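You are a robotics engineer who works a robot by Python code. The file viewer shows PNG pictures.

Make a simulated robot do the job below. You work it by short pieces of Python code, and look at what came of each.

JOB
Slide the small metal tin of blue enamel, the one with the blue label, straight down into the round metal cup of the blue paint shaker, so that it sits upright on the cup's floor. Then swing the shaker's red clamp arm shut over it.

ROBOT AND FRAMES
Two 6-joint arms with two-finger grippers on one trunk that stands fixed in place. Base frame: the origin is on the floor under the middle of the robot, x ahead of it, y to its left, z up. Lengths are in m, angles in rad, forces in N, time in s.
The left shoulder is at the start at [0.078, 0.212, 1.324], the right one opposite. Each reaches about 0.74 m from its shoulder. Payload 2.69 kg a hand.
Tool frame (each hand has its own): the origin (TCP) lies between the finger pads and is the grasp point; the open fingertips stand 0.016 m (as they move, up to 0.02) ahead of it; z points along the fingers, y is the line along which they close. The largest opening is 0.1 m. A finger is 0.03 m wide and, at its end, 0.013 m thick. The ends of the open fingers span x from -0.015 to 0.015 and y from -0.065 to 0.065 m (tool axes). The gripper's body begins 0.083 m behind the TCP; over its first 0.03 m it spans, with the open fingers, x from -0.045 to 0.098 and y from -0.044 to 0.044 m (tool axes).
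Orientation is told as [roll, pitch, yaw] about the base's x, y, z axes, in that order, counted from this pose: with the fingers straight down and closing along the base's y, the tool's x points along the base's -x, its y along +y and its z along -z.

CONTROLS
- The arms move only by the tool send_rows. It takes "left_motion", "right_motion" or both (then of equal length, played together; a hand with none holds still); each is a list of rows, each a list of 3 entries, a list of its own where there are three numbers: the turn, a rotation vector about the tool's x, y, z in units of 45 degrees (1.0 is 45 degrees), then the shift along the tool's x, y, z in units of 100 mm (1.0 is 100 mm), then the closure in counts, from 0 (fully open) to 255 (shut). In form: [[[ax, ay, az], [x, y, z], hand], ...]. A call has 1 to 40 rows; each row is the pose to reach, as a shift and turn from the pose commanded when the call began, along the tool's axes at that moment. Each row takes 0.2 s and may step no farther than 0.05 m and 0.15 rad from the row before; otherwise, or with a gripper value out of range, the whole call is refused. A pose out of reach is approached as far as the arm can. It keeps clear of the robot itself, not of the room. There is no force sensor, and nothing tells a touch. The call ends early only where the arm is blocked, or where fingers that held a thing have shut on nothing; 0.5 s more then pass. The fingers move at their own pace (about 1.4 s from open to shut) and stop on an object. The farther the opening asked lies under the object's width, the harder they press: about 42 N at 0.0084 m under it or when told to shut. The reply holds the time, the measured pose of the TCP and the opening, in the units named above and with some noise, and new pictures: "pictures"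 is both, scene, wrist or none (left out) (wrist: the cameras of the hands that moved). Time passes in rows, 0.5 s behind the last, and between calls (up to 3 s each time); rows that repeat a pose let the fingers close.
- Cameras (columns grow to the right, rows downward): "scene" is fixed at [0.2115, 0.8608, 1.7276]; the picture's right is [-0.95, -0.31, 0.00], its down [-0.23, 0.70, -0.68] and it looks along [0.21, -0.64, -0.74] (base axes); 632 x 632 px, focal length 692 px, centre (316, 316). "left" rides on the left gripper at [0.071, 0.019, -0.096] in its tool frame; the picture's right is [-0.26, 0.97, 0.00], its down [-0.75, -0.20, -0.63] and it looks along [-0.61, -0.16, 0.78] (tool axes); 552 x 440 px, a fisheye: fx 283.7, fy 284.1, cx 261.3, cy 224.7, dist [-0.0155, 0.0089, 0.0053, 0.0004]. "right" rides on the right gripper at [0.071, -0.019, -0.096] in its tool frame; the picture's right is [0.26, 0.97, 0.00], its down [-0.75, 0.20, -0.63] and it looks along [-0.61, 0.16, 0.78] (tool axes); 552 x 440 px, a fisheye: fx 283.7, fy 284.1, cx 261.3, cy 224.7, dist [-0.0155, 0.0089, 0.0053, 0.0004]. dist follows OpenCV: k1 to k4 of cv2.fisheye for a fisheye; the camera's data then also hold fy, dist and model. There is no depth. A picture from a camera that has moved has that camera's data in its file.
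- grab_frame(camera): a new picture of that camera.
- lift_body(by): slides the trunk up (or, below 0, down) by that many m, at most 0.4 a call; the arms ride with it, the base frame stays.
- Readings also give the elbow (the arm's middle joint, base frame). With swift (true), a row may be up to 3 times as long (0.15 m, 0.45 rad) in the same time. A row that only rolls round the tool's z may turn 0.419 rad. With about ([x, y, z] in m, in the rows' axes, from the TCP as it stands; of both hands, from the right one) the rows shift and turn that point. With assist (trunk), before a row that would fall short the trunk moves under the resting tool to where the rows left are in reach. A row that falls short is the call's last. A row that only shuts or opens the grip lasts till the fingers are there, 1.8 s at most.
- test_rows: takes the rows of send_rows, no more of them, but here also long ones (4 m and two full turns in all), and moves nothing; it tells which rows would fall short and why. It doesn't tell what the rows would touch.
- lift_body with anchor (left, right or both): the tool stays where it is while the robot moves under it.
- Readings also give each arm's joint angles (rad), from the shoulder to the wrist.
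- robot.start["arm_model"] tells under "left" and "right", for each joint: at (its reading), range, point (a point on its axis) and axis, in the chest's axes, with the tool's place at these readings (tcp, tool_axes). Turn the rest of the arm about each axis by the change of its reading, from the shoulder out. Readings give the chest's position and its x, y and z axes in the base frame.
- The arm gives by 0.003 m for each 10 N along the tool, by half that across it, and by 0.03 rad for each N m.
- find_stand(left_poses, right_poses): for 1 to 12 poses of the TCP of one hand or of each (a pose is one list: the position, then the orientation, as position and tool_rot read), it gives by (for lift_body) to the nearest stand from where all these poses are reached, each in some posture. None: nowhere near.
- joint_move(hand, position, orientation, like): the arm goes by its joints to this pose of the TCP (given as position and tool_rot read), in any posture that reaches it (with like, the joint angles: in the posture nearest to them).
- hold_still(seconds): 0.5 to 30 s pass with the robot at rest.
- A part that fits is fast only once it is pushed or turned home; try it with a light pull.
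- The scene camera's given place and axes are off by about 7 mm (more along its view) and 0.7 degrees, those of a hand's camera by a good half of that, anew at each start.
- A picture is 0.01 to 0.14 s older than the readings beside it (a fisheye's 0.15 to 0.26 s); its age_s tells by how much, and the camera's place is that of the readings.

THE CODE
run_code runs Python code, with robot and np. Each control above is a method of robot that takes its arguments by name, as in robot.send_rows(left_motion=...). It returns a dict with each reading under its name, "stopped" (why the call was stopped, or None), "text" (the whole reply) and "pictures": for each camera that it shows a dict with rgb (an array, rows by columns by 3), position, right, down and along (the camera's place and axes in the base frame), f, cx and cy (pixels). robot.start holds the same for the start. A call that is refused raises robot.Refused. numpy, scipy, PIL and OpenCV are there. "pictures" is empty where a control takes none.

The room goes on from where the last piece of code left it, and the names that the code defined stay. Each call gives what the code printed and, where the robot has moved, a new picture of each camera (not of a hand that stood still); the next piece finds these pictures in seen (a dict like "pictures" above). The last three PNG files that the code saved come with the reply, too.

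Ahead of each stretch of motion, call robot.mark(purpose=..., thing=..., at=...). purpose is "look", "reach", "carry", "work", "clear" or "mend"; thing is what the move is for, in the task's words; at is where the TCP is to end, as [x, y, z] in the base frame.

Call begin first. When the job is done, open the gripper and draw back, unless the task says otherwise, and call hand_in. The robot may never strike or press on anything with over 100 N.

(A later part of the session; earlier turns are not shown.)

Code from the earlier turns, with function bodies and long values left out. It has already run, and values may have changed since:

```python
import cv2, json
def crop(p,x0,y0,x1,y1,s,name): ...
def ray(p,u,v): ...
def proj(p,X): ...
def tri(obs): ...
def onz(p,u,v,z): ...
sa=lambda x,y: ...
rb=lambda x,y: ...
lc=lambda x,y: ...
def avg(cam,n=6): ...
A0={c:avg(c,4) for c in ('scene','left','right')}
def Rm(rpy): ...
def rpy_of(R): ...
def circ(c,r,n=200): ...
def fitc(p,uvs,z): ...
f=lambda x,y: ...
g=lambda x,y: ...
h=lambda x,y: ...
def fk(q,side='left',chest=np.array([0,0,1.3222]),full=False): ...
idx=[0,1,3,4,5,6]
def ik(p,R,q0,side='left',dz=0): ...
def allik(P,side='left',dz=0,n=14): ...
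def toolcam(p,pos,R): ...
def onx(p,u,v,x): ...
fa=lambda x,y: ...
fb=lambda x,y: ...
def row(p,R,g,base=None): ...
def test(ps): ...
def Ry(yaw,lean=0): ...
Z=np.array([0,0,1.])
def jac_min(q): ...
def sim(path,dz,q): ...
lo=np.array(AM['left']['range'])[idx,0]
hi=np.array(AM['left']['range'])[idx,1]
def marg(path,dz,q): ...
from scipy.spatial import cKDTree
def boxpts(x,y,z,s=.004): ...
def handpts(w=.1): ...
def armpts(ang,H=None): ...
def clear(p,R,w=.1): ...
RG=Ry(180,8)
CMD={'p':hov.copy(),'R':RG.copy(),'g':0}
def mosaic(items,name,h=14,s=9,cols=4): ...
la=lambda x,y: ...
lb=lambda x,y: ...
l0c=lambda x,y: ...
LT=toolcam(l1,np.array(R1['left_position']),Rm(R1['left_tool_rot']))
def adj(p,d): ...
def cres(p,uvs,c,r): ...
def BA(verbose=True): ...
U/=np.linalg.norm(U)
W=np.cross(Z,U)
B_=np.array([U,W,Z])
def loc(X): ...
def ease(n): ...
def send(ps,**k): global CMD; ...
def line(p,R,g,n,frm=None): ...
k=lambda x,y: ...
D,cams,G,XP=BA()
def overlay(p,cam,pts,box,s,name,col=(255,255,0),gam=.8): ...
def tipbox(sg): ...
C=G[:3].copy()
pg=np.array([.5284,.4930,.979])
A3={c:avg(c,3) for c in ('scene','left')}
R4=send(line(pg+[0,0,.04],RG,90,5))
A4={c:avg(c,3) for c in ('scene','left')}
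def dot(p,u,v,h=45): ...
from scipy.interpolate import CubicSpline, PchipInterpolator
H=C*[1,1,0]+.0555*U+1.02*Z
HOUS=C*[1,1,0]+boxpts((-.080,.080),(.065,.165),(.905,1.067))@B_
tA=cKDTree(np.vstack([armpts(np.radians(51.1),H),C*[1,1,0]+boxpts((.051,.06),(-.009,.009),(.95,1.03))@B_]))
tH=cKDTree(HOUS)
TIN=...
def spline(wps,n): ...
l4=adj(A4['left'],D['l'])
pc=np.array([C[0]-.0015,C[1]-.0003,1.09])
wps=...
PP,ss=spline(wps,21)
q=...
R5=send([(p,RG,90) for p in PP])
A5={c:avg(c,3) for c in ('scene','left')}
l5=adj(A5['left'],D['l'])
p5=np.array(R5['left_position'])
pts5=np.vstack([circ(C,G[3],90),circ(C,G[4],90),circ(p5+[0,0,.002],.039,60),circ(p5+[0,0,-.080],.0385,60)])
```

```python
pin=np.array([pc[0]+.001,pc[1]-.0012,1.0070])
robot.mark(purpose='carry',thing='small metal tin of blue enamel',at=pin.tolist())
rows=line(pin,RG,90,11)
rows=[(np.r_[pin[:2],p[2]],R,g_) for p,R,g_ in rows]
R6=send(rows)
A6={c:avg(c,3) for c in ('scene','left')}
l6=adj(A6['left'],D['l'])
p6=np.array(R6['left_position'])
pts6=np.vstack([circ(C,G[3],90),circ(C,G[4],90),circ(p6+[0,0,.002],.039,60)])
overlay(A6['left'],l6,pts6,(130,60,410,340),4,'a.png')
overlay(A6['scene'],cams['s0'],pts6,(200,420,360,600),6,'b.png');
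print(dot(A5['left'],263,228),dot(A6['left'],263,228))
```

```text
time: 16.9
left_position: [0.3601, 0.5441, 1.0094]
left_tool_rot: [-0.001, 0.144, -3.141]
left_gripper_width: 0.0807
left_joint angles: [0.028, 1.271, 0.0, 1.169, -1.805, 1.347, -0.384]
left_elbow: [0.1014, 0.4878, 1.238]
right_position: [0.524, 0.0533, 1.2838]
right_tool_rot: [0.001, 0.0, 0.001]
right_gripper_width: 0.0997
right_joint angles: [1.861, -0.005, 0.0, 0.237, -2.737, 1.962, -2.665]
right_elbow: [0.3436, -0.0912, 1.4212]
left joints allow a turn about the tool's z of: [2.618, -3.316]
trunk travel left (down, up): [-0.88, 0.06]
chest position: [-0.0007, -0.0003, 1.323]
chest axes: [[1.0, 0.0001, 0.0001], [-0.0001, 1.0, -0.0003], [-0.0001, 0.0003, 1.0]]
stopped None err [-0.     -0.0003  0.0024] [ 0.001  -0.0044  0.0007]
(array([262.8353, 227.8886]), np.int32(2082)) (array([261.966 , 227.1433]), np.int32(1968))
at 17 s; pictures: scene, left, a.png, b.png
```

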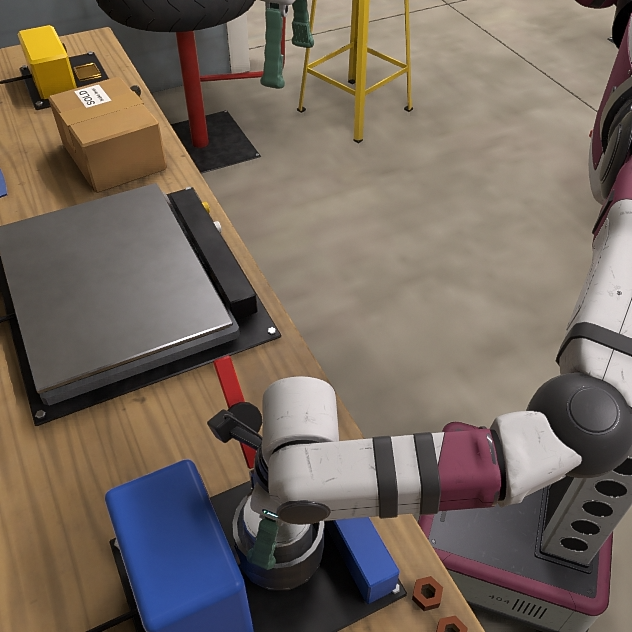

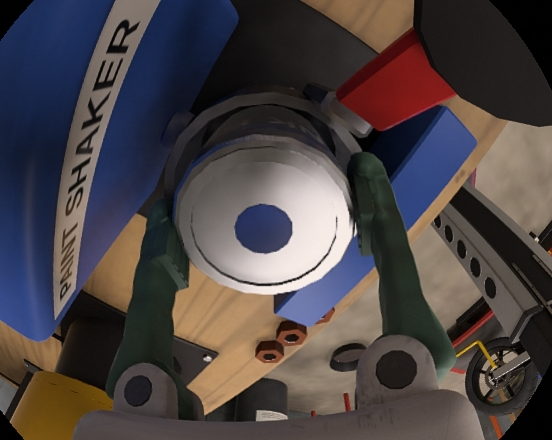

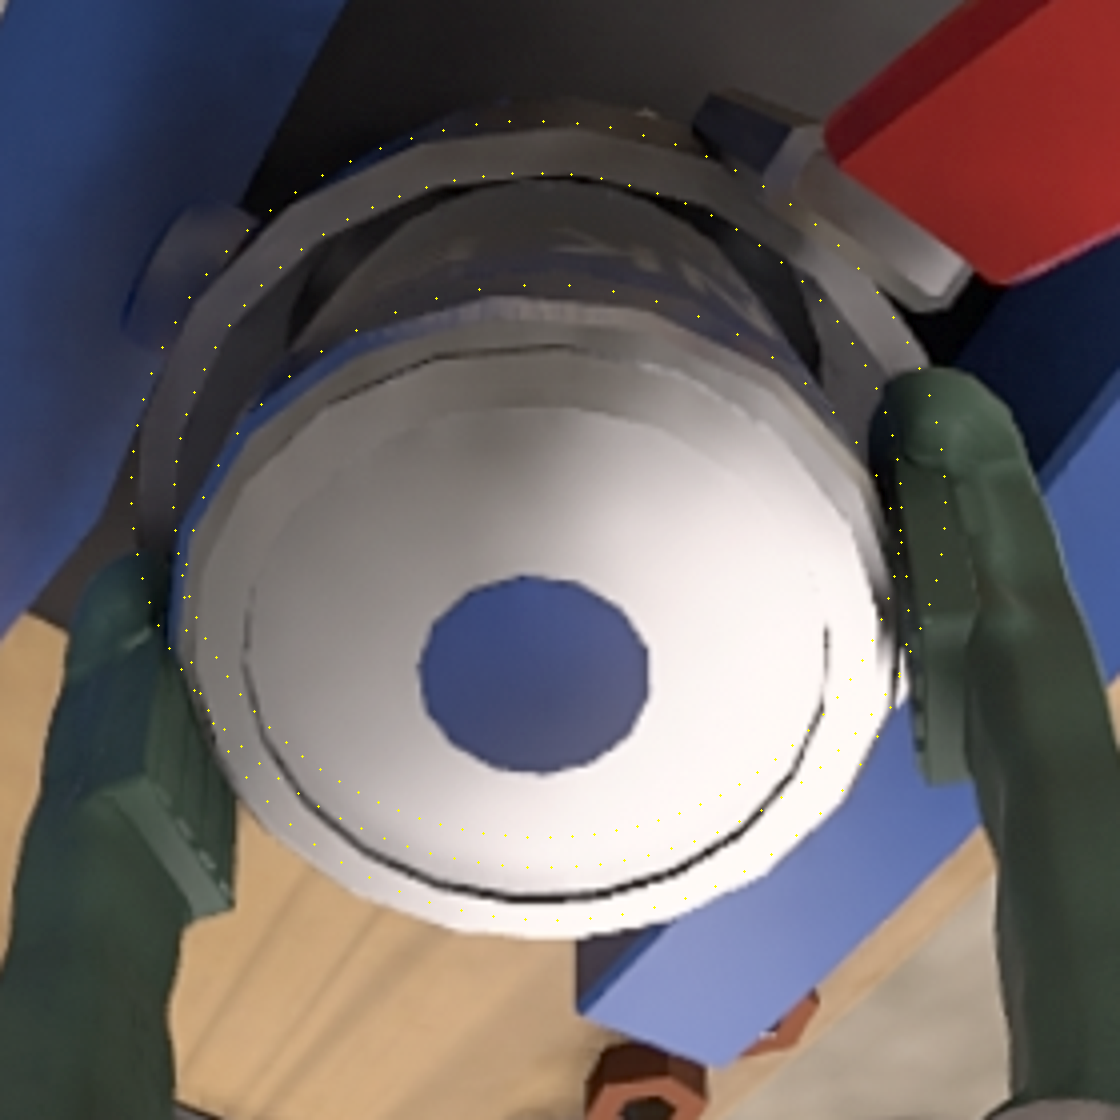

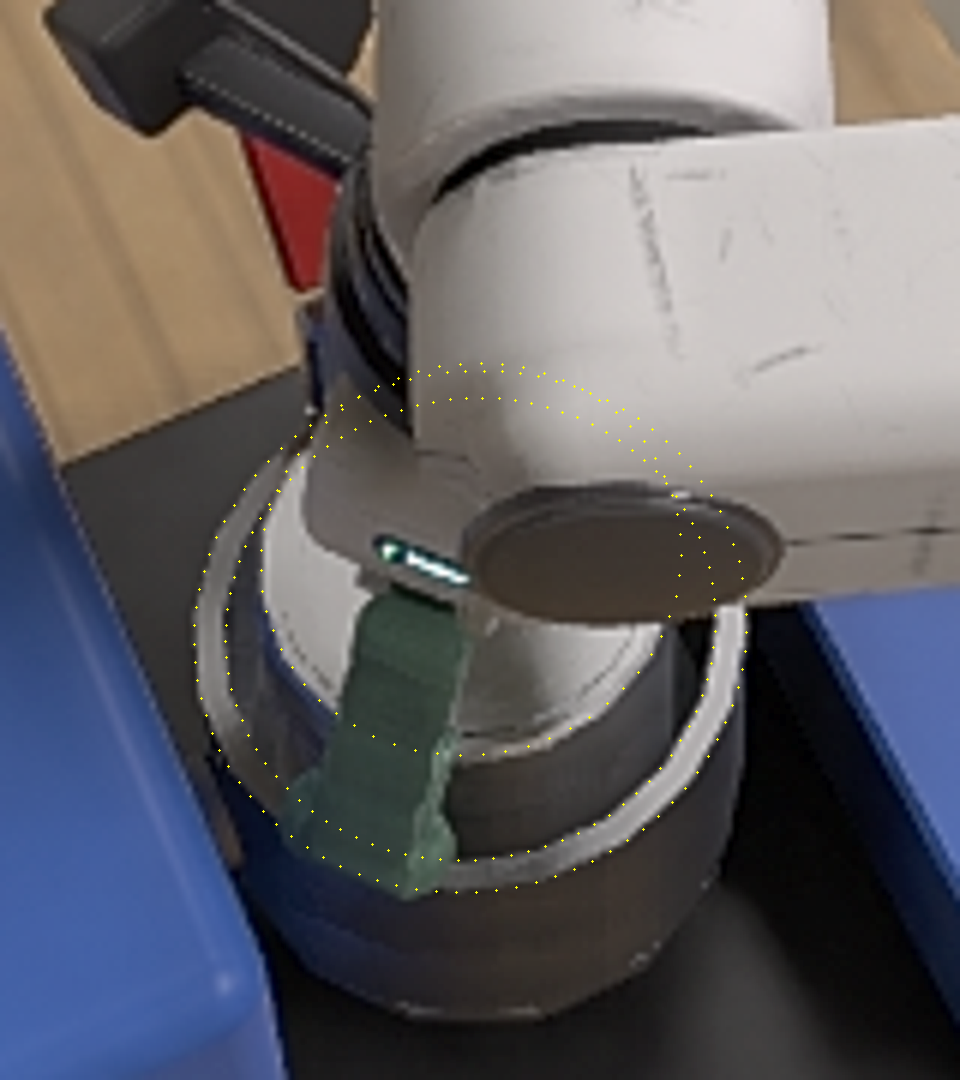

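```python
o4=lambda x,y:(130+x/4-.5,60+y/4-.5)
k4=lambda x,y:(110+x/3.5-.5,100+y/3.5-.5)
cc=dict(cams); cc.update(l4=l4,l5=l5,l6=l6)
for n,o in {'low+w':[('s0',f(282,108)),('l5',o4(708,82)),('l6',o4(838,162))],'low-w':[('s0',f(392,62)),('l5',o4(806,152)),('l6',o4(1000,285))],
 'cyl':[('s0',f(345,128)),('l0',l0c(347,618)),('l6',o4(870,228)),('l2',k(567,917)),('l4',k4(645,962))],
 'pad':[('s0',g(861,533)),('l0',l0c(376,858)),('l1',lb(722,482))],
 'tip+w back':[('s0',g(657,108)),('l1',lb(1030,338))],'tip+w face':[('s0',g(675,125)),('l1',lb(1022,395)),('l0',l0c(336,1203))],'tip-w face':[('s0',g(775,80)),('l1',lb(1158,460))]}.items():
    X,e=tri([(cc[v],uv) for v,uv in o]); print(n,loc(X),e)
print(loc(XP['armtip']))
crop(A6['left'],290,20,460,150,7,'a.png')
crop(A4['left'],260,320,350,425,10,'b.png')
crop(A0['right'],510,105,552,185,14,'c.png')
```

```text
low+w [0.0579 0.0071 1.0256] [[0.4, -0.7], [1.5, 1.2], [-5.5, -2.7]]
low-w [ 0.0572 -0.0097  1.0271] [[0.3, -0.8], [0.8, 0.4], [-4.4, -1.0]]
cyl [ 0.0552 -0.0015  1.0168] [[0.9, -0.4], [0.1, 0.1], [-2.7, -1.8], [-0.3, 1.9], [0.7, -1.9]]
pad [ 0.089  -0.0004  1.0744] [[0.2, -0.1], [0.1, 0.0], [-0.0, -0.2]]
tip+w back [0.1456 0.0075 1.1243] [[-0.0, 0.0], [0.0, 0.0]]
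tip+w face [0.1415 0.0063 1.1267] [[-0.5, -1.5], [-0.6, -0.4], [0.2, -1.0]]
tip-w face [ 0.1417 -0.0111  1.1253] [[-0.1, 0.1], [0.2, 0.1]]
[ 0.1434 -0.0014  1.125 ]
at 17 s; pictures: a.png, b.png, c.png
```

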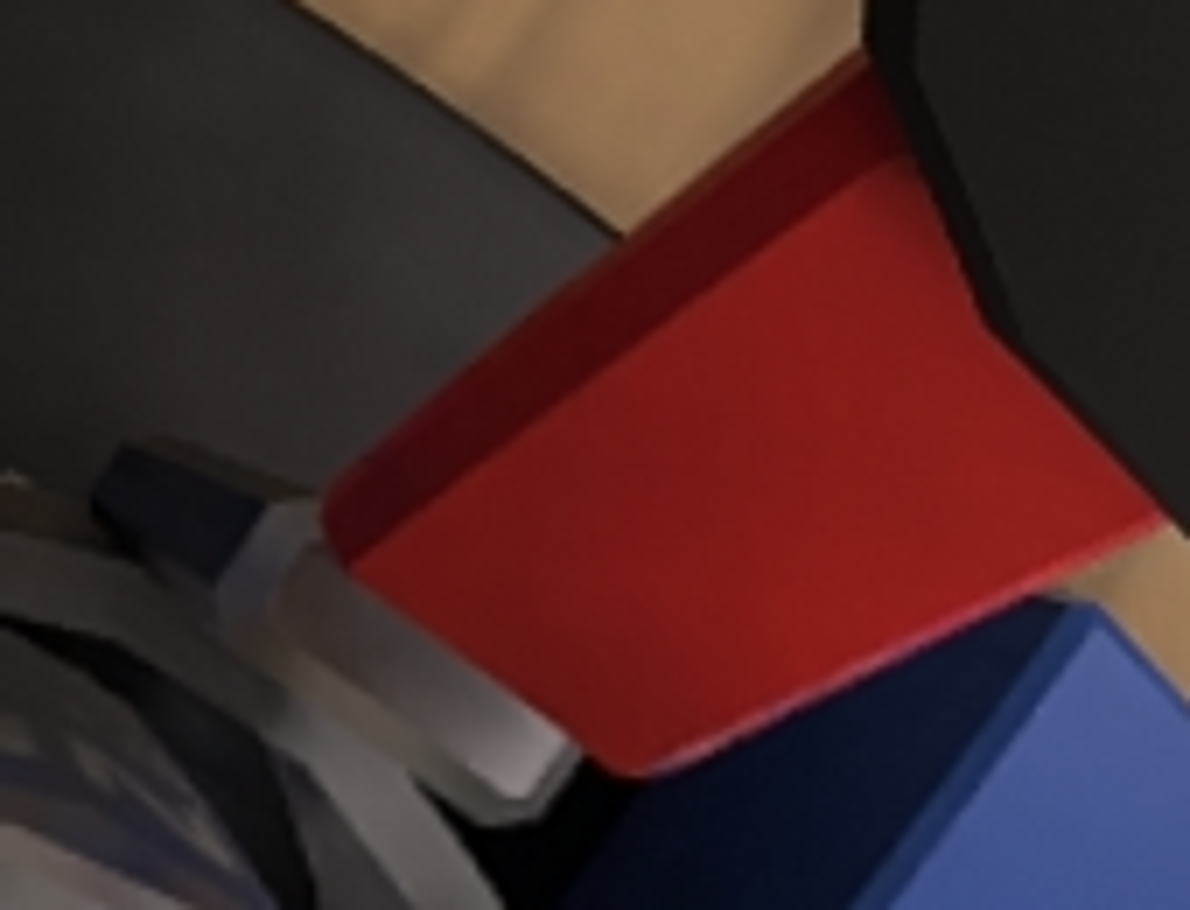

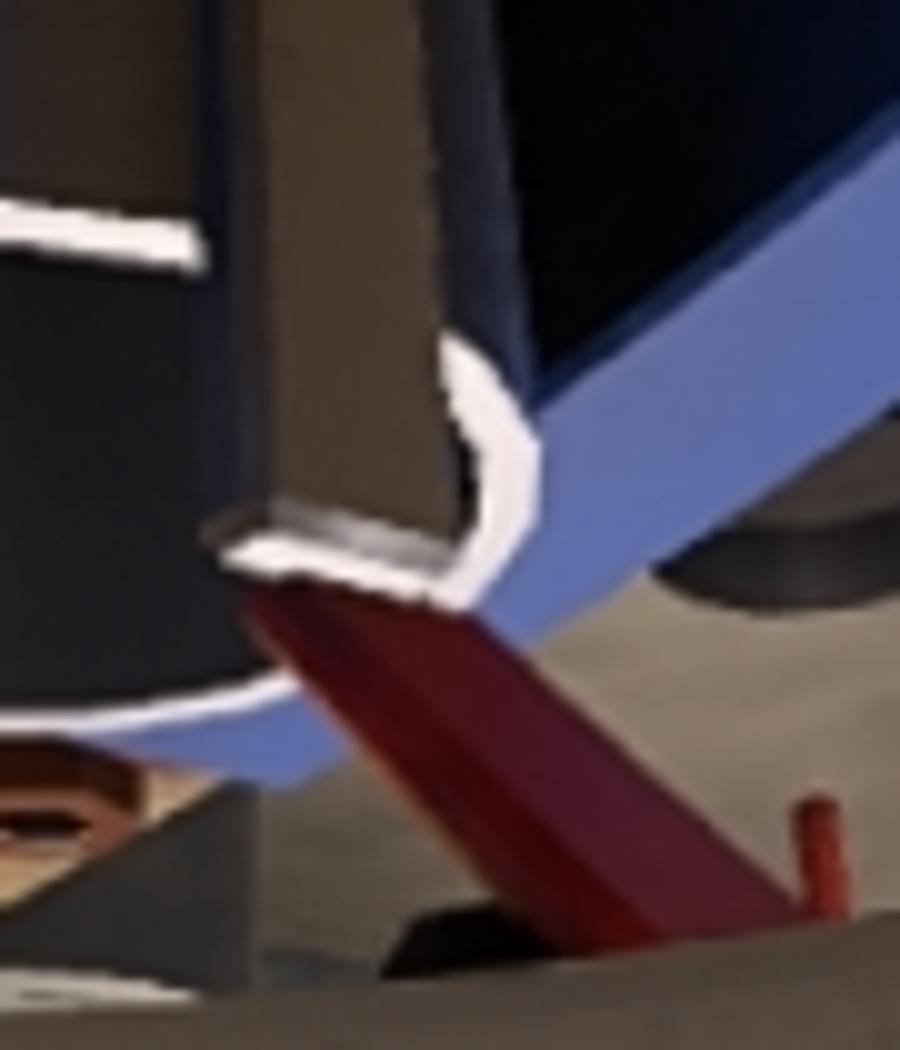

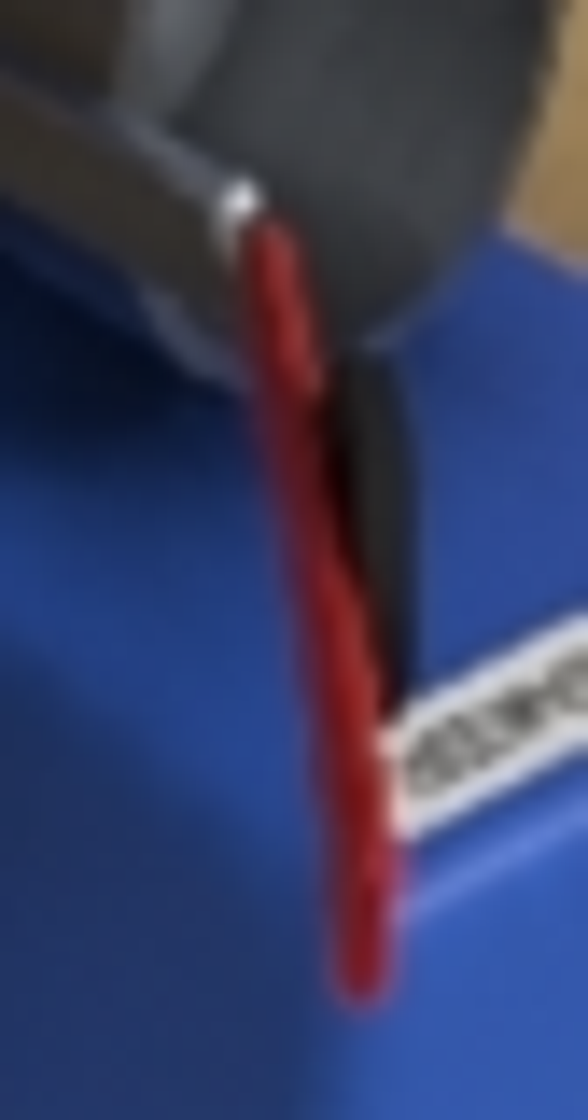

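```python
H=C*[1,1,0]+.0575*U-.0012*W+1.022*Z
rg=.117; zc=.012
def swingpose(a,lean,r=rg):
    a=np.radians(a); R=Ry(135,lean)
    return H+r*(np.cos(a)*U+np.sin(a)*Z)-zc*R[:,2],R
print('lean + : tool z',B_@Ry(135,20)[:,2])
qn=np.array(R6['left_joint angles'])
for dz in (0,.04):
  for l0_,l1_ in[(0,0),(0,25),(10,30),(-10,25),(-20,25),(-30,30)]:
    path=[swingpose(a,l0_+(l1_-l0_)*(a-50.3)/130) for a in np.linspace(50.3,182,9)]
    q=np.array([0.6377,1.0678,0,1.221,-2.1804,1.9993,-0.9357]); out=[]
    for p,R in path:
        q,e=ik(p,R,q,dz=dz); out.append((min((q[idx]-lo).min(),(hi-q[idx]).min()) if e<1e-4 else -10*e,jac_min(q)[0]*-jac_min(q)[1]))
    out=np.array(out); print(dz,l0_,l1_,np.round(out[:,0],2),np.round(out[:,1],3))
```

```text
lean + : tool z [ 0.342   0.     -0.9397]
0 0 0 [0.01 0.01 0.05 0.12 0.23 0.33 0.42 0.49 0.53] [0.071 0.067 0.062 0.056 0.05  0.046 0.046 0.05  0.055]
0 0 25 [0.01 0.07 0.17 0.3  0.45 0.57 0.62 0.63 0.63] [0.071 0.066 0.058 0.048 0.039 0.034 0.036 0.039 0.041]
0 10 30 [0.18 0.24 0.33 0.45 0.56 0.62 0.63 0.61 0.59] [0.068 0.061 0.052 0.041 0.033 0.031 0.035 0.037 0.037]
0 -10 25 [-0.25 -0.13  0.03  0.19  0.37  0.53  0.61  0.63  0.62] [0.074 0.069 0.063 0.053 0.043 0.036 0.036 0.04  0.04 ]
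0 -20 25 [-0.51 -0.36 -0.15  0.07  0.28  0.47  0.59  0.63  0.62] [0.072 0.072 0.065 0.058 0.047 0.039 0.037 0.04  0.04 ]
0 -30 30 [-0.63 -0.59 -0.31 -0.01  0.23  0.47  0.6   0.63  0.58] [0.044 0.034 0.067 0.061 0.049 0.039 0.037 0.039 0.036]
0.04 0 0 [0.1  0.1  0.14 0.21 0.3  0.39 0.47 0.53 0.58] [0.074 0.07  0.066 0.06  0.055 0.053 0.053 0.056 0.059]
0.04 0 25 [0.1  0.15 0.25 0.38 0.51 0.6  0.64 0.64 0.59] [0.074 0.069 0.062 0.054 0.047 0.043 0.044 0.044 0.039]
0.04 10 30 [0.27 0.32 0.41 0.51 0.6  0.64 0.64 0.62 0.48] [0.071 0.065 0.057 0.049 0.043 0.041 0.041 0.04  0.033]
0.04 -10 25 [-0.08  0.01  0.12  0.27  0.43  0.56  0.63  0.65  0.58] [0.075 0.072 0.066 0.058 0.05  0.045 0.045 0.044 0.039]
0.04 -20 25 [-0.31 -0.22 -0.02  0.15  0.35  0.52  0.62  0.65  0.58] [0.066 0.074 0.069 0.062 0.053 0.047 0.046 0.045 0.039]
0.04 -30 30 [-0.46 -0.42 -0.18  0.08  0.31  0.51  0.62  0.64  0.46] [0.055 0.074 0.071 0.064 0.055 0.047 0.045 0.043 0.032]
at 17 s; pictures: none, as the robot has not moved
```

```python
def armpts2(ang):
    a=np.cos(ang)*U+np.sin(ang)*Z; n=-np.sin(ang)*U+np.cos(ang)*Z
    B=boxpts((0,.1345),(-.009,.009),(-.003,.003),.003); t=np.linspace(0,2*np.pi,40)
    B=np.vstack([B]+[np.c_[.0605+.021*np.cos(t),.021*np.sin(t),np.full(40,h_)] for h_ in(.003,.0096)])
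    return H+B@np.array([a,W,n])
tA=cKDTree(np.vstack([armpts2(np.radians(50.2)),C*[1,1,0]+boxpts((.051,.06),(-.009,.009),(.95,1.02))@B_]))
pA,RA=swingpose(50.2,8); print(pA,loc(pA))
glob=lambda u,w,z:C*[1,1,0]+u*U+w*W+z*Z
wps=[pin,pin+[0,0,.04],glob(.012,-.003,1.09),glob(.05,-.002,1.128),glob(.095,-.0012,1.139),pA]
PP,ss=spline(wps,14)
rowsA=[];q=qn.copy()
for p,s in zip(PP,ss):
    t=np.clip((s-.25)/.62,0,1); t=.5*t+.5*t*t*(3-2*t); R=Ry(180-45*t,8); g_=20+100*np.clip((s-.4)/.5,0,1)
    rowsA.append((p,R,g_)); q,e=ik(p,R,q); print(loc(p),round(180-45*t,1),int(g_),q[idx],round(e,4),np.round(clear(p,R,.1*(1-g_/255)),3))
r=test(rowsA+[(*swingpose(a,8+17*(a-50.2)/130),215) for a in np.linspace(50.2,183,10)])
```

```text
[0.4522 0.4526 1.1238] [ 0.1307 -0.0012  1.1238]
[ 0.0007 -0.0014  1.0106] 180.0 20 [ 0.0303  1.2737  1.1697 -1.804   1.3535 -0.3831] 0.0 [0.015 0.01 ]
[ 0.0007 -0.0014  1.0214] 180.0 20 [ 0.0265  1.3015  1.1855 -1.7796  1.3641 -0.3712] 0.0 [0.015 0.01 ]
[ 0.0007 -0.0014  1.0391] 180.0 20 [ 0.0214  1.3477  1.2077 -1.7384  1.3803 -0.354 ] 0.0 [0.015 0.01 ]
[ 0.0019 -0.0016  1.059 ] 180.0 20 [ 0.0201  1.3977  1.2296 -1.6945  1.3994 -0.335 ] 0.0 [0.022 0.01 ]
[ 0.0074 -0.0025  1.0788] 176.6 20 [ 0.038   1.4358  1.2459 -1.6591  1.4324 -0.3742] 0.0 [0.027 0.009]
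[ 0.0152 -0.0032  1.0961] 170.4 22 [ 0.076   1.455   1.2498 -1.6401  1.4788 -0.4658] 0.0 [0.031 0.014]
[ 0.0282 -0.0029  1.1124] 162.9 39 [ 0.1542  1.4454  1.2432 -1.6571  1.5543 -0.576 ] 0.0 [0.034 0.03 ]
[ 0.0445 -0.0022  1.1252] 154.9 57 [ 0.254   1.4103  1.229  -1.7036  1.6422 -0.6942] 0.0 [0.036 0.042]
[ 0.062  -0.0017  1.1326] 147.1 75 [ 0.3495  1.3604  1.2127 -1.7636  1.7211 -0.8094] 0.0 [0.037 0.049]
[ 0.0821 -0.0014  1.1378] 140.4 93 [ 0.4441  1.3009  1.1957 -1.8339  1.7936 -0.9045] 0.0 [0.034 0.054]
[ 0.1014 -0.0012  1.1384] 135.5 111 [ 0.5176  1.241   1.1806 -1.901   1.8432 -0.9707] 0.0 [0.024 0.056]
[ 0.1178 -0.0011  1.1323] 135.0 120 [ 0.5557  1.1873  1.1766 -1.957   1.858  -0.9632] 0.0 [0.018 0.057]
[ 0.1275 -0.0012  1.1261] 135.0 120 [ 0.5716  1.1536  1.1737 -1.9906  1.8591 -0.9556] 0.0 [0.018 0.058]
[ 0.1307 -0.0012  1.1238] 135.0 120 [ 0.576   1.1422  1.1723 -2.0018  1.8586 -0.9535] 0.0 [0.018 0.058]
every row is in reach
at 17 s; pictures: scene
```

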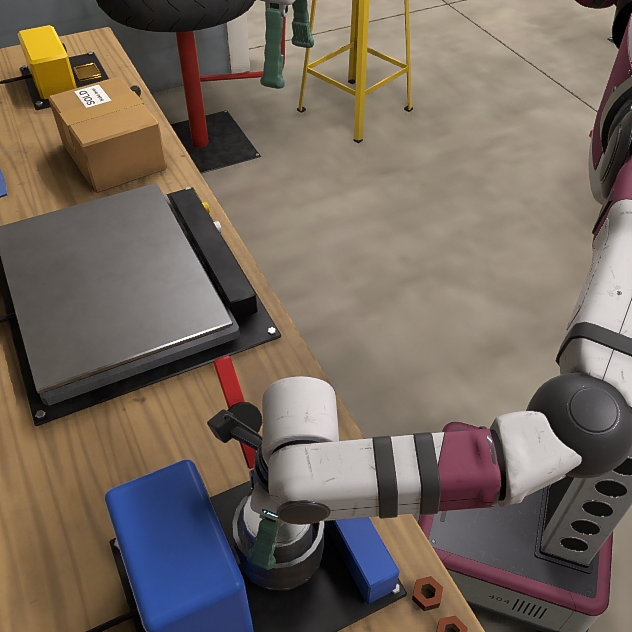

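```python
yaws=[180,180,180,180,179,174,167,159.5,152,145,139.5,136,135,135]
rowsA=[(p,Ry(y,8),g_) for (p,R,g_),y in zip(rowsA,yaws)]
robot.mark(purpose='clear',thing='small metal tin of blue enamel',at=pin.tolist())
R7=send([(pin,RG,20)])
assert R7['left_gripper_width']>.087
robot.mark(purpose='reach',thing="shaker's red clamp arm",at=pA.tolist())
R8=send(rowsA)
A8={c:avg(c,3) for c in ('scene','left')}
l8=adj(A8['left'],D['l'])
a_=np.radians(50.2); av=np.cos(a_)*U+np.sin(a_)*Z; nv=-np.sin(a_)*U+np.cos(a_)*Z
edge=np.array([H+t*av+sg*.009*W+.003*nv for t in np.linspace(0,.1345,40) for sg in(-1,1)])
pts8=np.vstack([circ(C,G[3],90),circ(np.r_[C[:2],1.011],.039,60),edge])
overlay(A8['left'],l8,pts8,(130,120,410,420),4,'a.png')
overlay(A8['scene'],cams['s0'],pts8,(170,320,360,600),4,'b.png');
```

```text
time: 17.7
left_position: [0.3596, 0.5453, 1.0072]
left_tool_rot: [-0.001, 0.142, -3.141]
left_gripper_width: 0.0922
left_joint angles: [0.023, 1.269, 0.0, 1.169, -1.805, 1.342, -0.386]
left_elbow: [0.1032, 0.4851, 1.2398]
right_position: [0.5243, 0.0537, 1.2834]
right_tool_rot: [0.001, 0.0, 0.001]
right_gripper_width: 0.0997
right_joint angles: [1.861, -0.005, 0.0, 0.237, -2.737, 1.963, -2.665]
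right_elbow: [0.3436, -0.0912, 1.4212]
left joints allow a turn about the tool's z of: [2.618, -3.316]
trunk travel left (down, up): [-0.88, 0.06]
chest position: [0.0024, 0.0005, 1.323]
chest axes: [[1.0, -0.0001, -0.0003], [0.0001, 1.0, -0.0007], [0.0003, 0.0007, 1.0]]
stopped None err [-0.0005  0.0009  0.0002] [ 0.001  -0.0024  0.0007]
time: 20.7
left_position: [0.4509, 0.4525, 1.1245]
left_tool_rot: [0.001, 0.134, 2.356]
left_gripper_width: 0.0524
left_joint angles: [0.576, 1.141, 0.0, 1.178, -2.005, 1.866, -0.949]
left_elbow: [0.2065, 0.4613, 1.2517]
right_position: [0.5242, 0.0532, 1.2836]
right_tool_rot: [0.001, 0.0, 0.001]
right_gripper_width: 0.0997
right_joint angles: [1.862, -0.005, 0.0, 0.236, -2.737, 1.962, -2.665]
right_elbow: [0.3436, -0.0912, 1.4212]
left joints allow a turn about the tool's z of: [1.92, -3.84]
trunk travel left (down, up): [-0.88, 0.06]
chest position: [-0.0001, -0.0002, 1.3233]
chest axes: [[1.0, -0.0001, -0.0002], [0.0001, 1.0, -0.0002], [0.0002, 0.0002, 1.0]]
stopped None err [-0.0013 -0.0001  0.0007] [ 0.0033  0.0047 -0.0003]
at 21 s; pictures: scene, left, a.png, b.png
```

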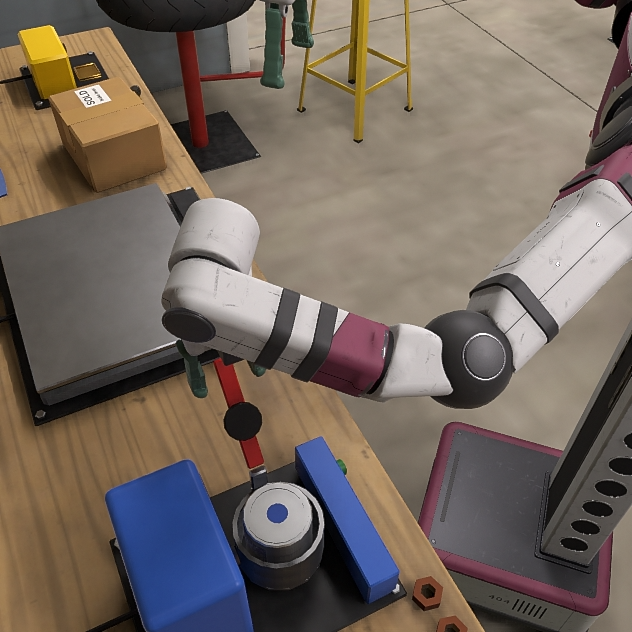

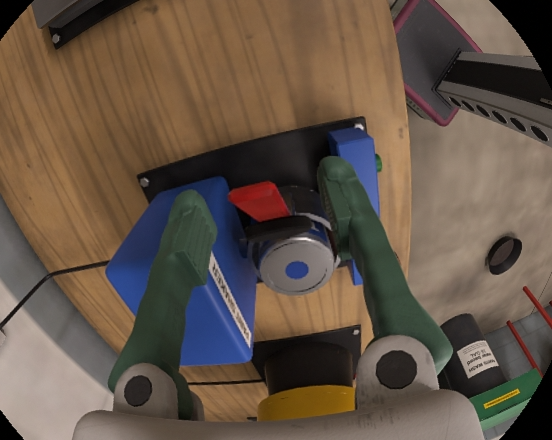

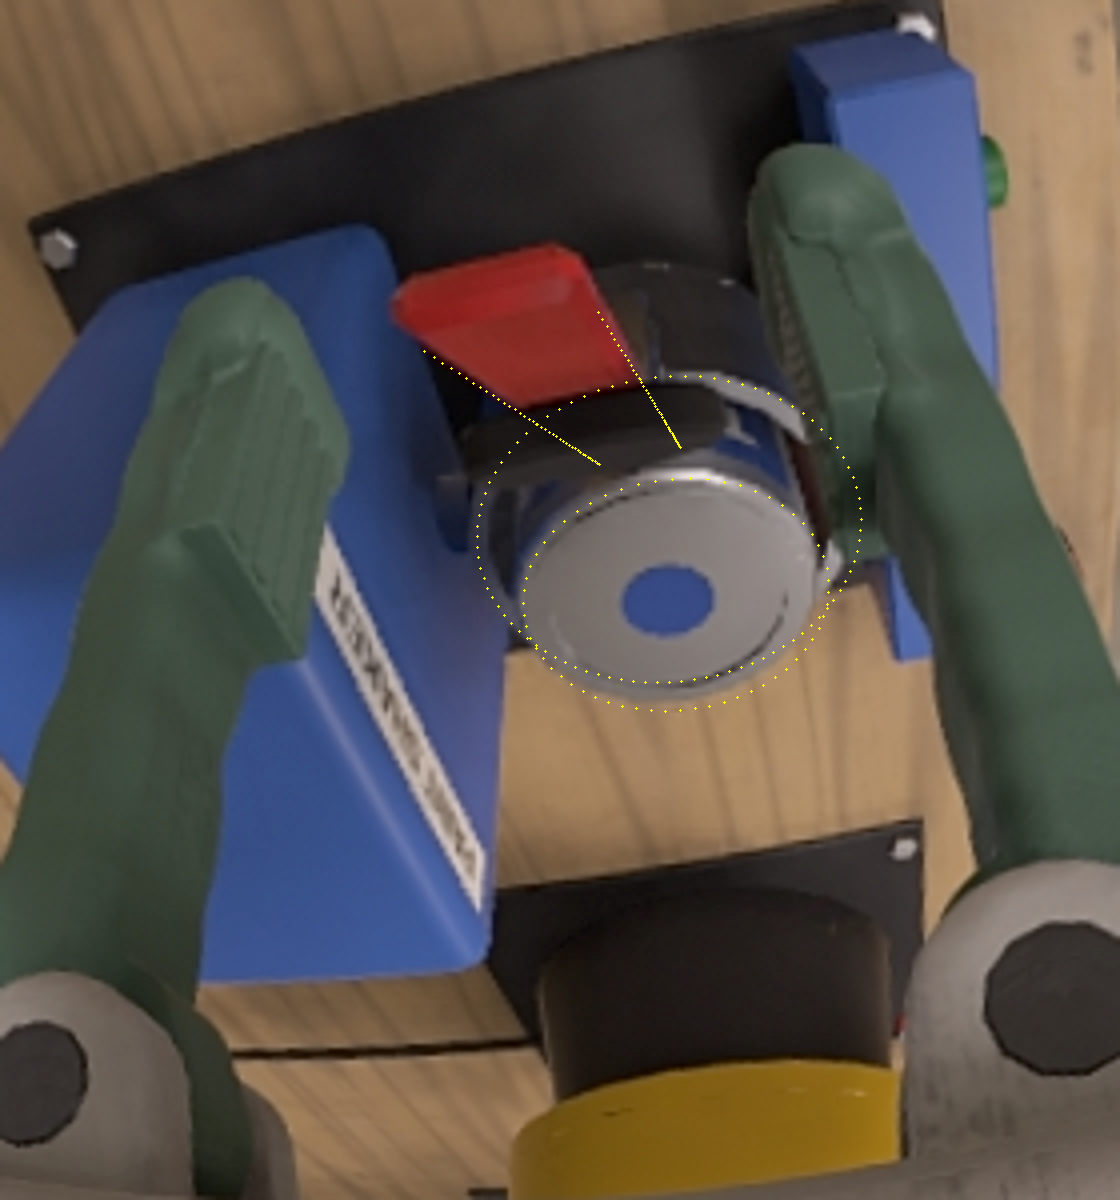

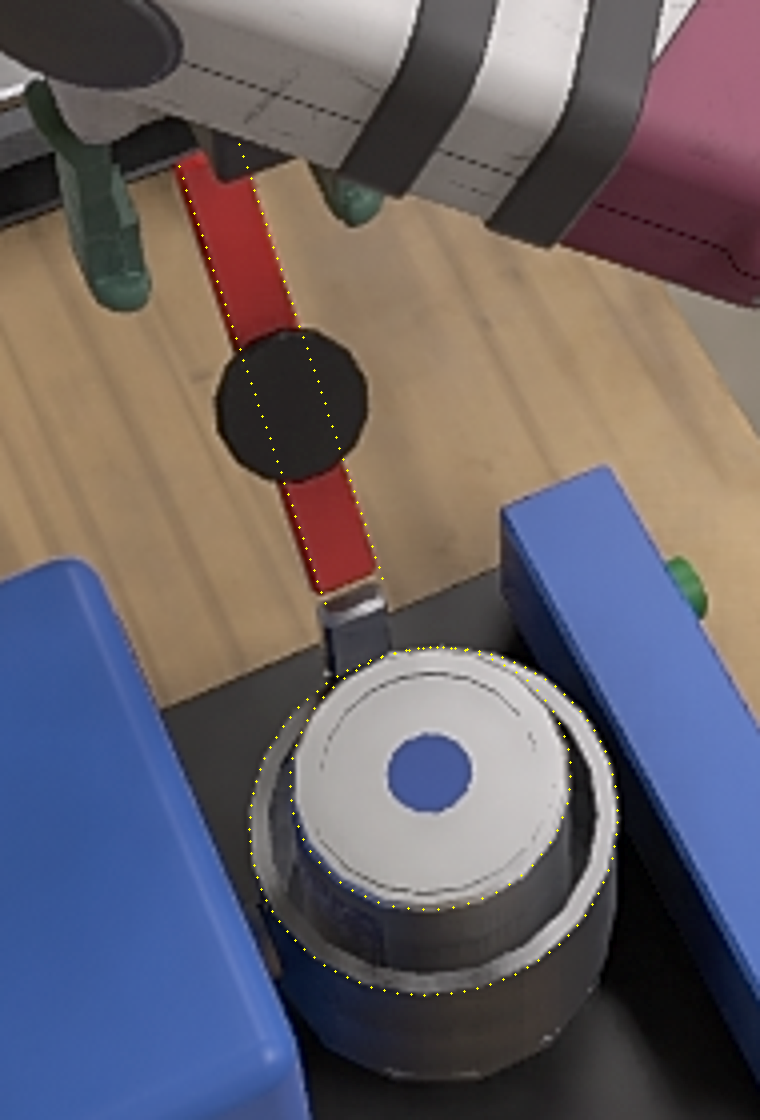

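```python
robot.mark(purpose='reach',thing="shaker's red clamp arm",at=pA.tolist())
R9=send([(pA,RA,215)])
A9={c:avg(c,3) for c in ('scene','left')}
crop(A9['left'],170,130,370,330,5,'a.png')
crop(A9['scene'],170,320,310,490,6,'b.png')
```

```text
time: 22.1
left_position: [0.4529, 0.4535, 1.1236]
left_tool_rot: [0.002, 0.136, 2.357]
left_gripper_width: 0.0198
left_joint angles: [0.578, 1.141, 0.0, 1.175, -2.005, 1.866, -0.951]
left_elbow: [0.2065, 0.4613, 1.2517]
right_position: [0.5245, 0.0535, 1.2835]
right_tool_rot: [0.001, 0.0, 0.001]
right_gripper_width: 0.0997
right_joint angles: [1.862, -0.005, 0.0, 0.236, -2.737, 1.962, -2.665]
right_elbow: [0.3436, -0.0912, 1.4212]
left joints allow a turn about the tool's z of: [1.92, -3.84]
trunk travel left (down, up): [-0.88, 0.06]
chest position: [0.0002, 0.0001, 1.3233]
chest axes: [[1.0, 0.0, -0.0005], [0.0, 1.0, -0.0004], [0.0005, 0.0004, 1.0]]
stopped None err [ 0.0007  0.0009 -0.0002] [0.0012 0.004  0.0005]
at 22 s; pictures: scene, left, a.png, b.png
```

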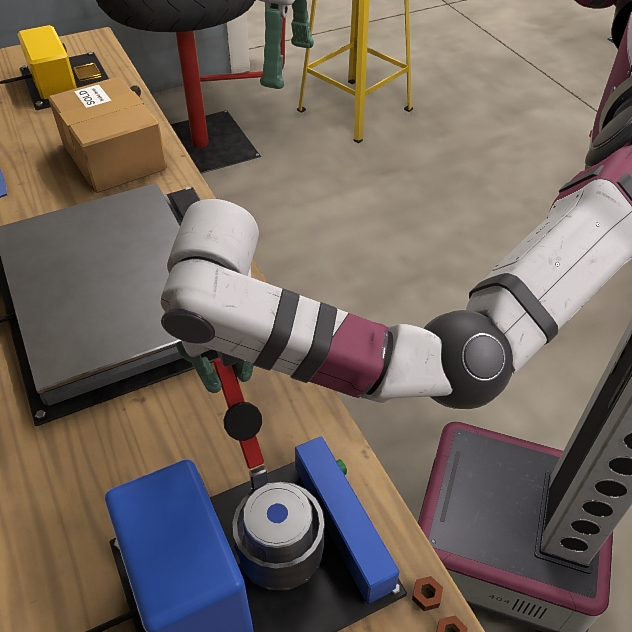

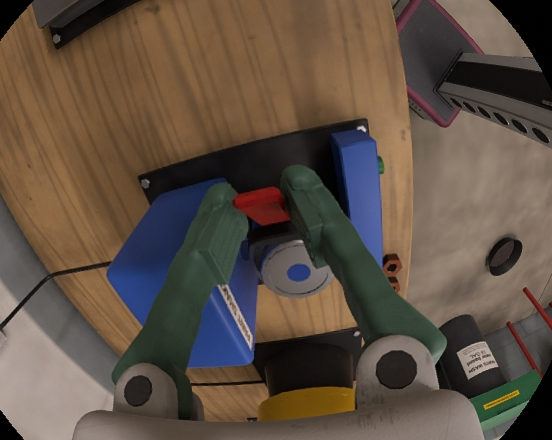

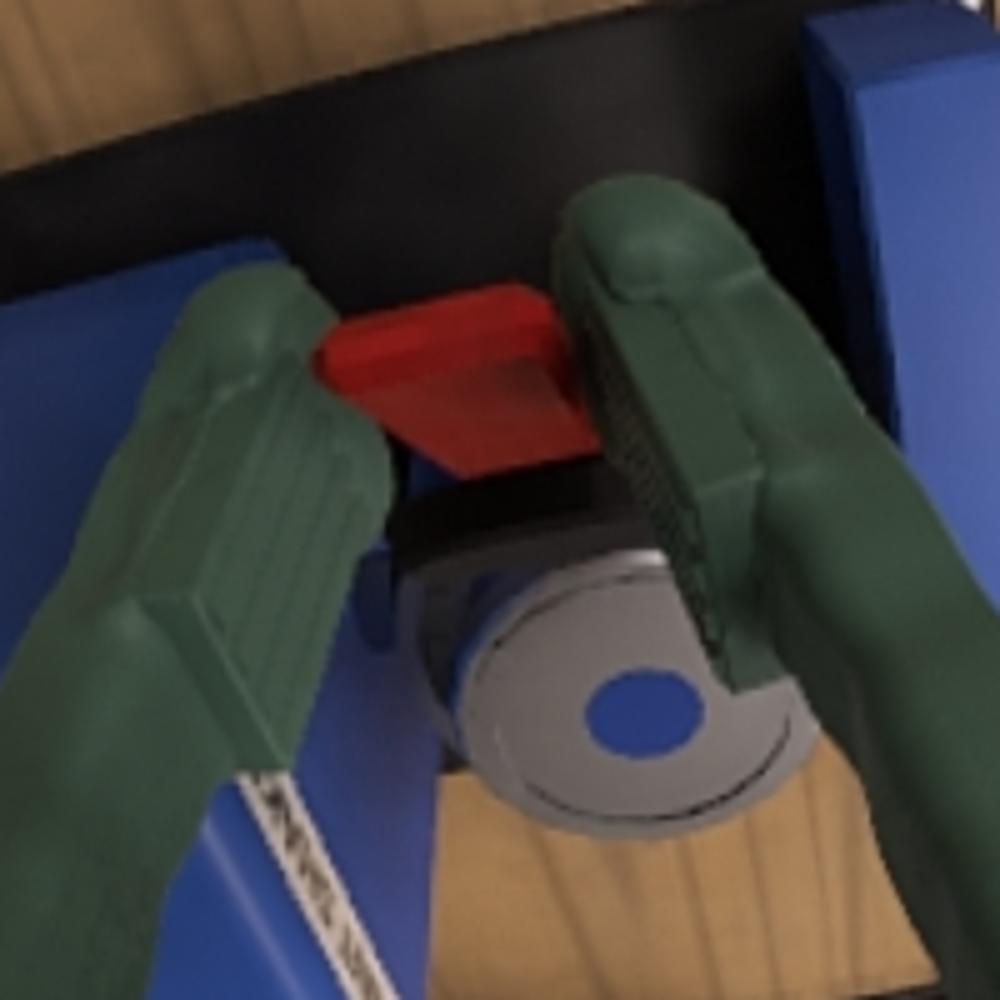

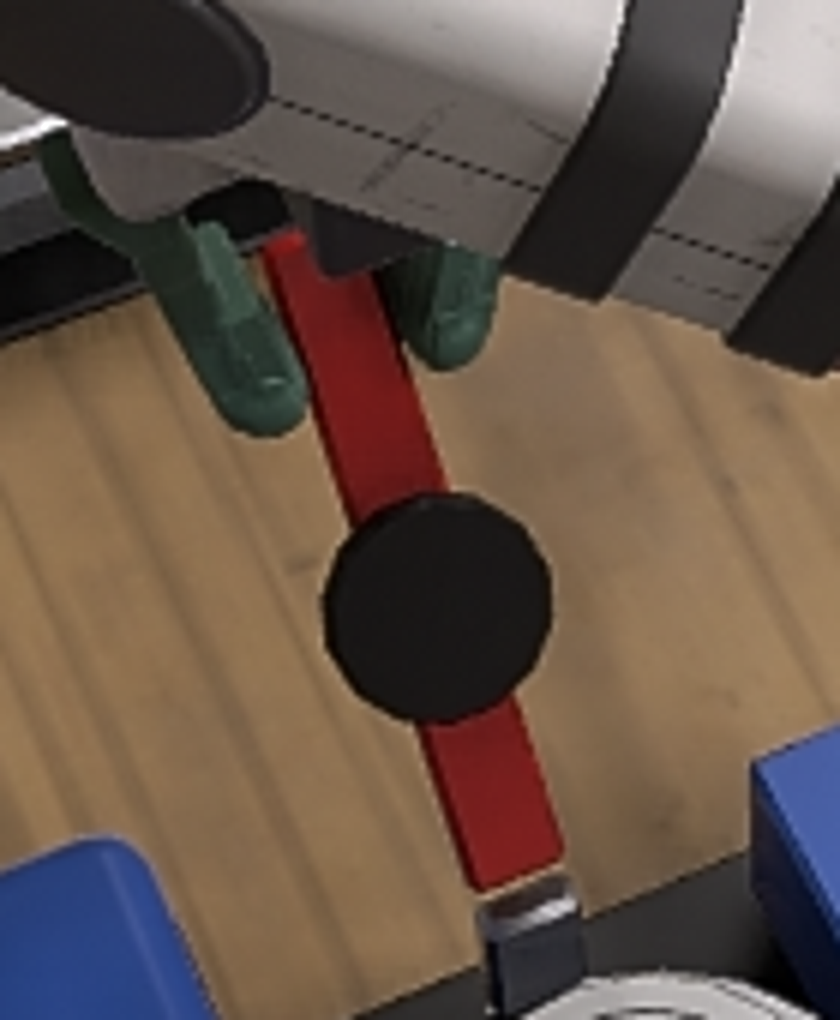

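```python
ln=lambda a:8+17*(a-50.2)/130
robot.mark(purpose='work',thing="shaker's red clamp arm",at=swingpose(181,ln(181))[0].tolist())
def trap(n,e=.25):
    t=(np.arange(n)+.5)/n; v=np.minimum(1,np.minimum(t,1-t)/e); return np.cumsum(v)/v.sum()
R10=send([(*swingpose(a,ln(a)),215) for a in 50.2+(140-50.2)*trap(15)])
A10={c:avg(c,3) for c in ('scene','left')}
def edges(deg,Hx=None):
    Hx=H if Hx is None else Hx
    a_=np.radians(deg); av=np.cos(a_)*U+np.sin(a_)*Z; nv=-np.sin(a_)*U+np.cos(a_)*Z
    return np.array([Hx+t*av+sg*.009*W-.003*nv for t in np.linspace(.003,.1345,40) for sg in(-1,1)])
overlay(A10['left'],adj(A10['left'],D['l']),edges(140),(130,30,410,330),4,'a.png')
overlay(A10['scene'],cams['s0'],edges(140),(200,420,360,600),6,'b.png');
```

```text
time: 25.4
left_position: [0.3357, 0.5693, 1.1116]
left_tool_rot: [-0.007, 0.348, 2.352]
left_gripper_width: 0.0198
left_joint angles: [-0.169, 1.555, 0.0, 0.997, -1.14, 1.381, -1.48]
left_elbow: [0.08, 0.5029, 1.3158]
right_position: [0.5241, 0.0524, 1.2811]
right_tool_rot: [0.003, 0.0, 0.001]
right_gripper_width: 0.0997
right_joint angles: [1.852, -0.005, 0.0, 0.258, -2.738, 1.974, -2.662]
right_elbow: [0.3451, -0.0951, 1.4172]
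left joints allow a turn about the tool's z of: [1.396, -4.363]
trunk travel left (down, up): [-0.88, 0.06]
chest position: [0.0003, -0.001, 1.3222]
chest axes: [[1.0, -0.0003, -0.0008], [0.0003, 1.0, 0.0005], [0.0008, -0.0005, 1.0]]
stopped None err [ 0.0015 -0.0013  0.0031] [ 0.0022 -0.0071 -0.0018]
at 25 s; pictures: scene, left, a.png, b.png
```

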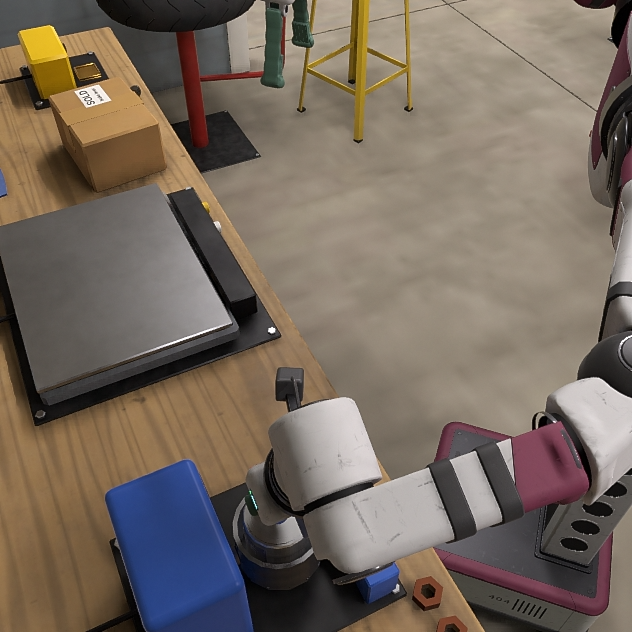

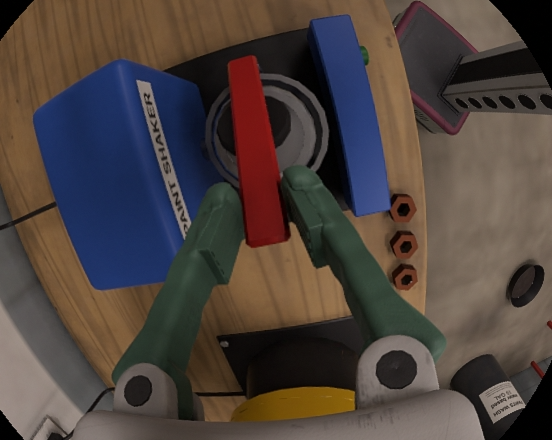

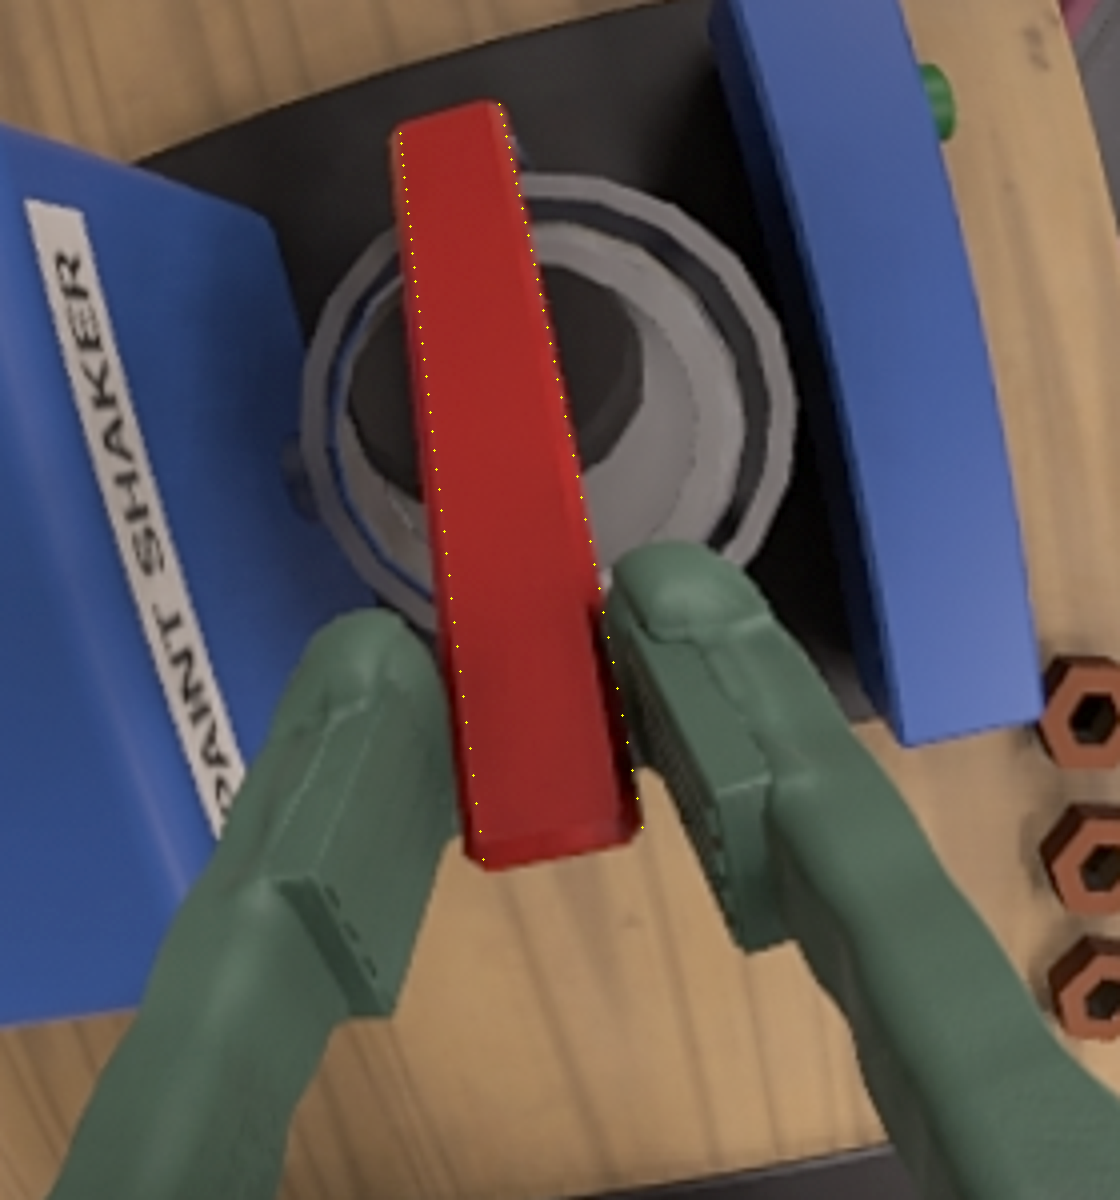

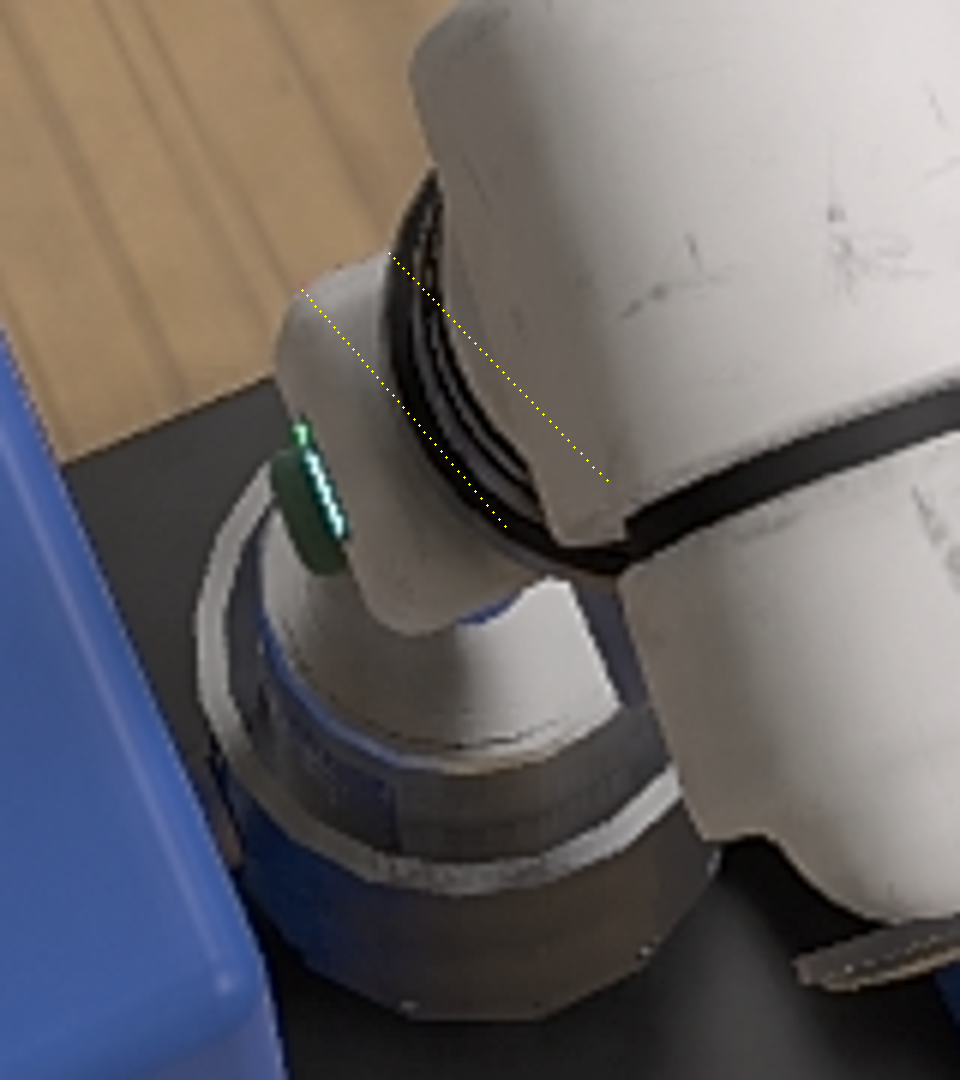

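```python
robot.mark(purpose='work',thing="shaker's red clamp arm",at=swingpose(182,ln(182))[0].tolist())
R11=send([(*swingpose(a,ln(a)),215) for a in 140+(182-140)*ease(10)])
A11={c:avg(c,3) for c in ('scene','left')}
l11=adj(A11['left'],D['l'])
overlay(A11['left'],l11,np.vstack([edges(180),circ(C,G[3],90)]),(130,0,410,300),4,'a.png')
overlay(A11['scene'],cams['s0'],edges(180),(200,420,360,600),6,'b.png');
```

```text
time: 27.8
left_position: [0.3158, 0.5907, 1.0339]
left_tool_rot: [-0.009, 0.448, 2.352]
left_gripper_width: 0.0198
left_joint angles: [-0.105, 1.332, 0.0, 0.747, -1.201, 1.377, -1.744]
left_elbow: [0.0803, 0.4941, 1.2524]
right_position: [0.5235, 0.0517, 1.2819]
right_tool_rot: [0.003, 0.0, 0.001]
right_gripper_width: 0.0997
right_joint angles: [1.848, -0.005, 0.0, 0.264, -2.738, 1.976, -2.66]
right_elbow: [0.344, -0.0937, 1.4181]
left joints allow a turn about the tool's z of: [1.222, -4.712]
trunk travel left (down, up): [-0.88, 0.06]
chest position: [-0.0008, -0.002, 1.3229]
chest axes: [[1.0, 0.0002, -0.0001], [-0.0002, 1.0, 0.0015], [0.0001, -0.0015, 1.0]]
stopped None err [0.0017 0.     0.0051] [ 0.0004 -0.0111 -0.0003]
at 28 s; pictures: scene, left, a.png, b.png
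```

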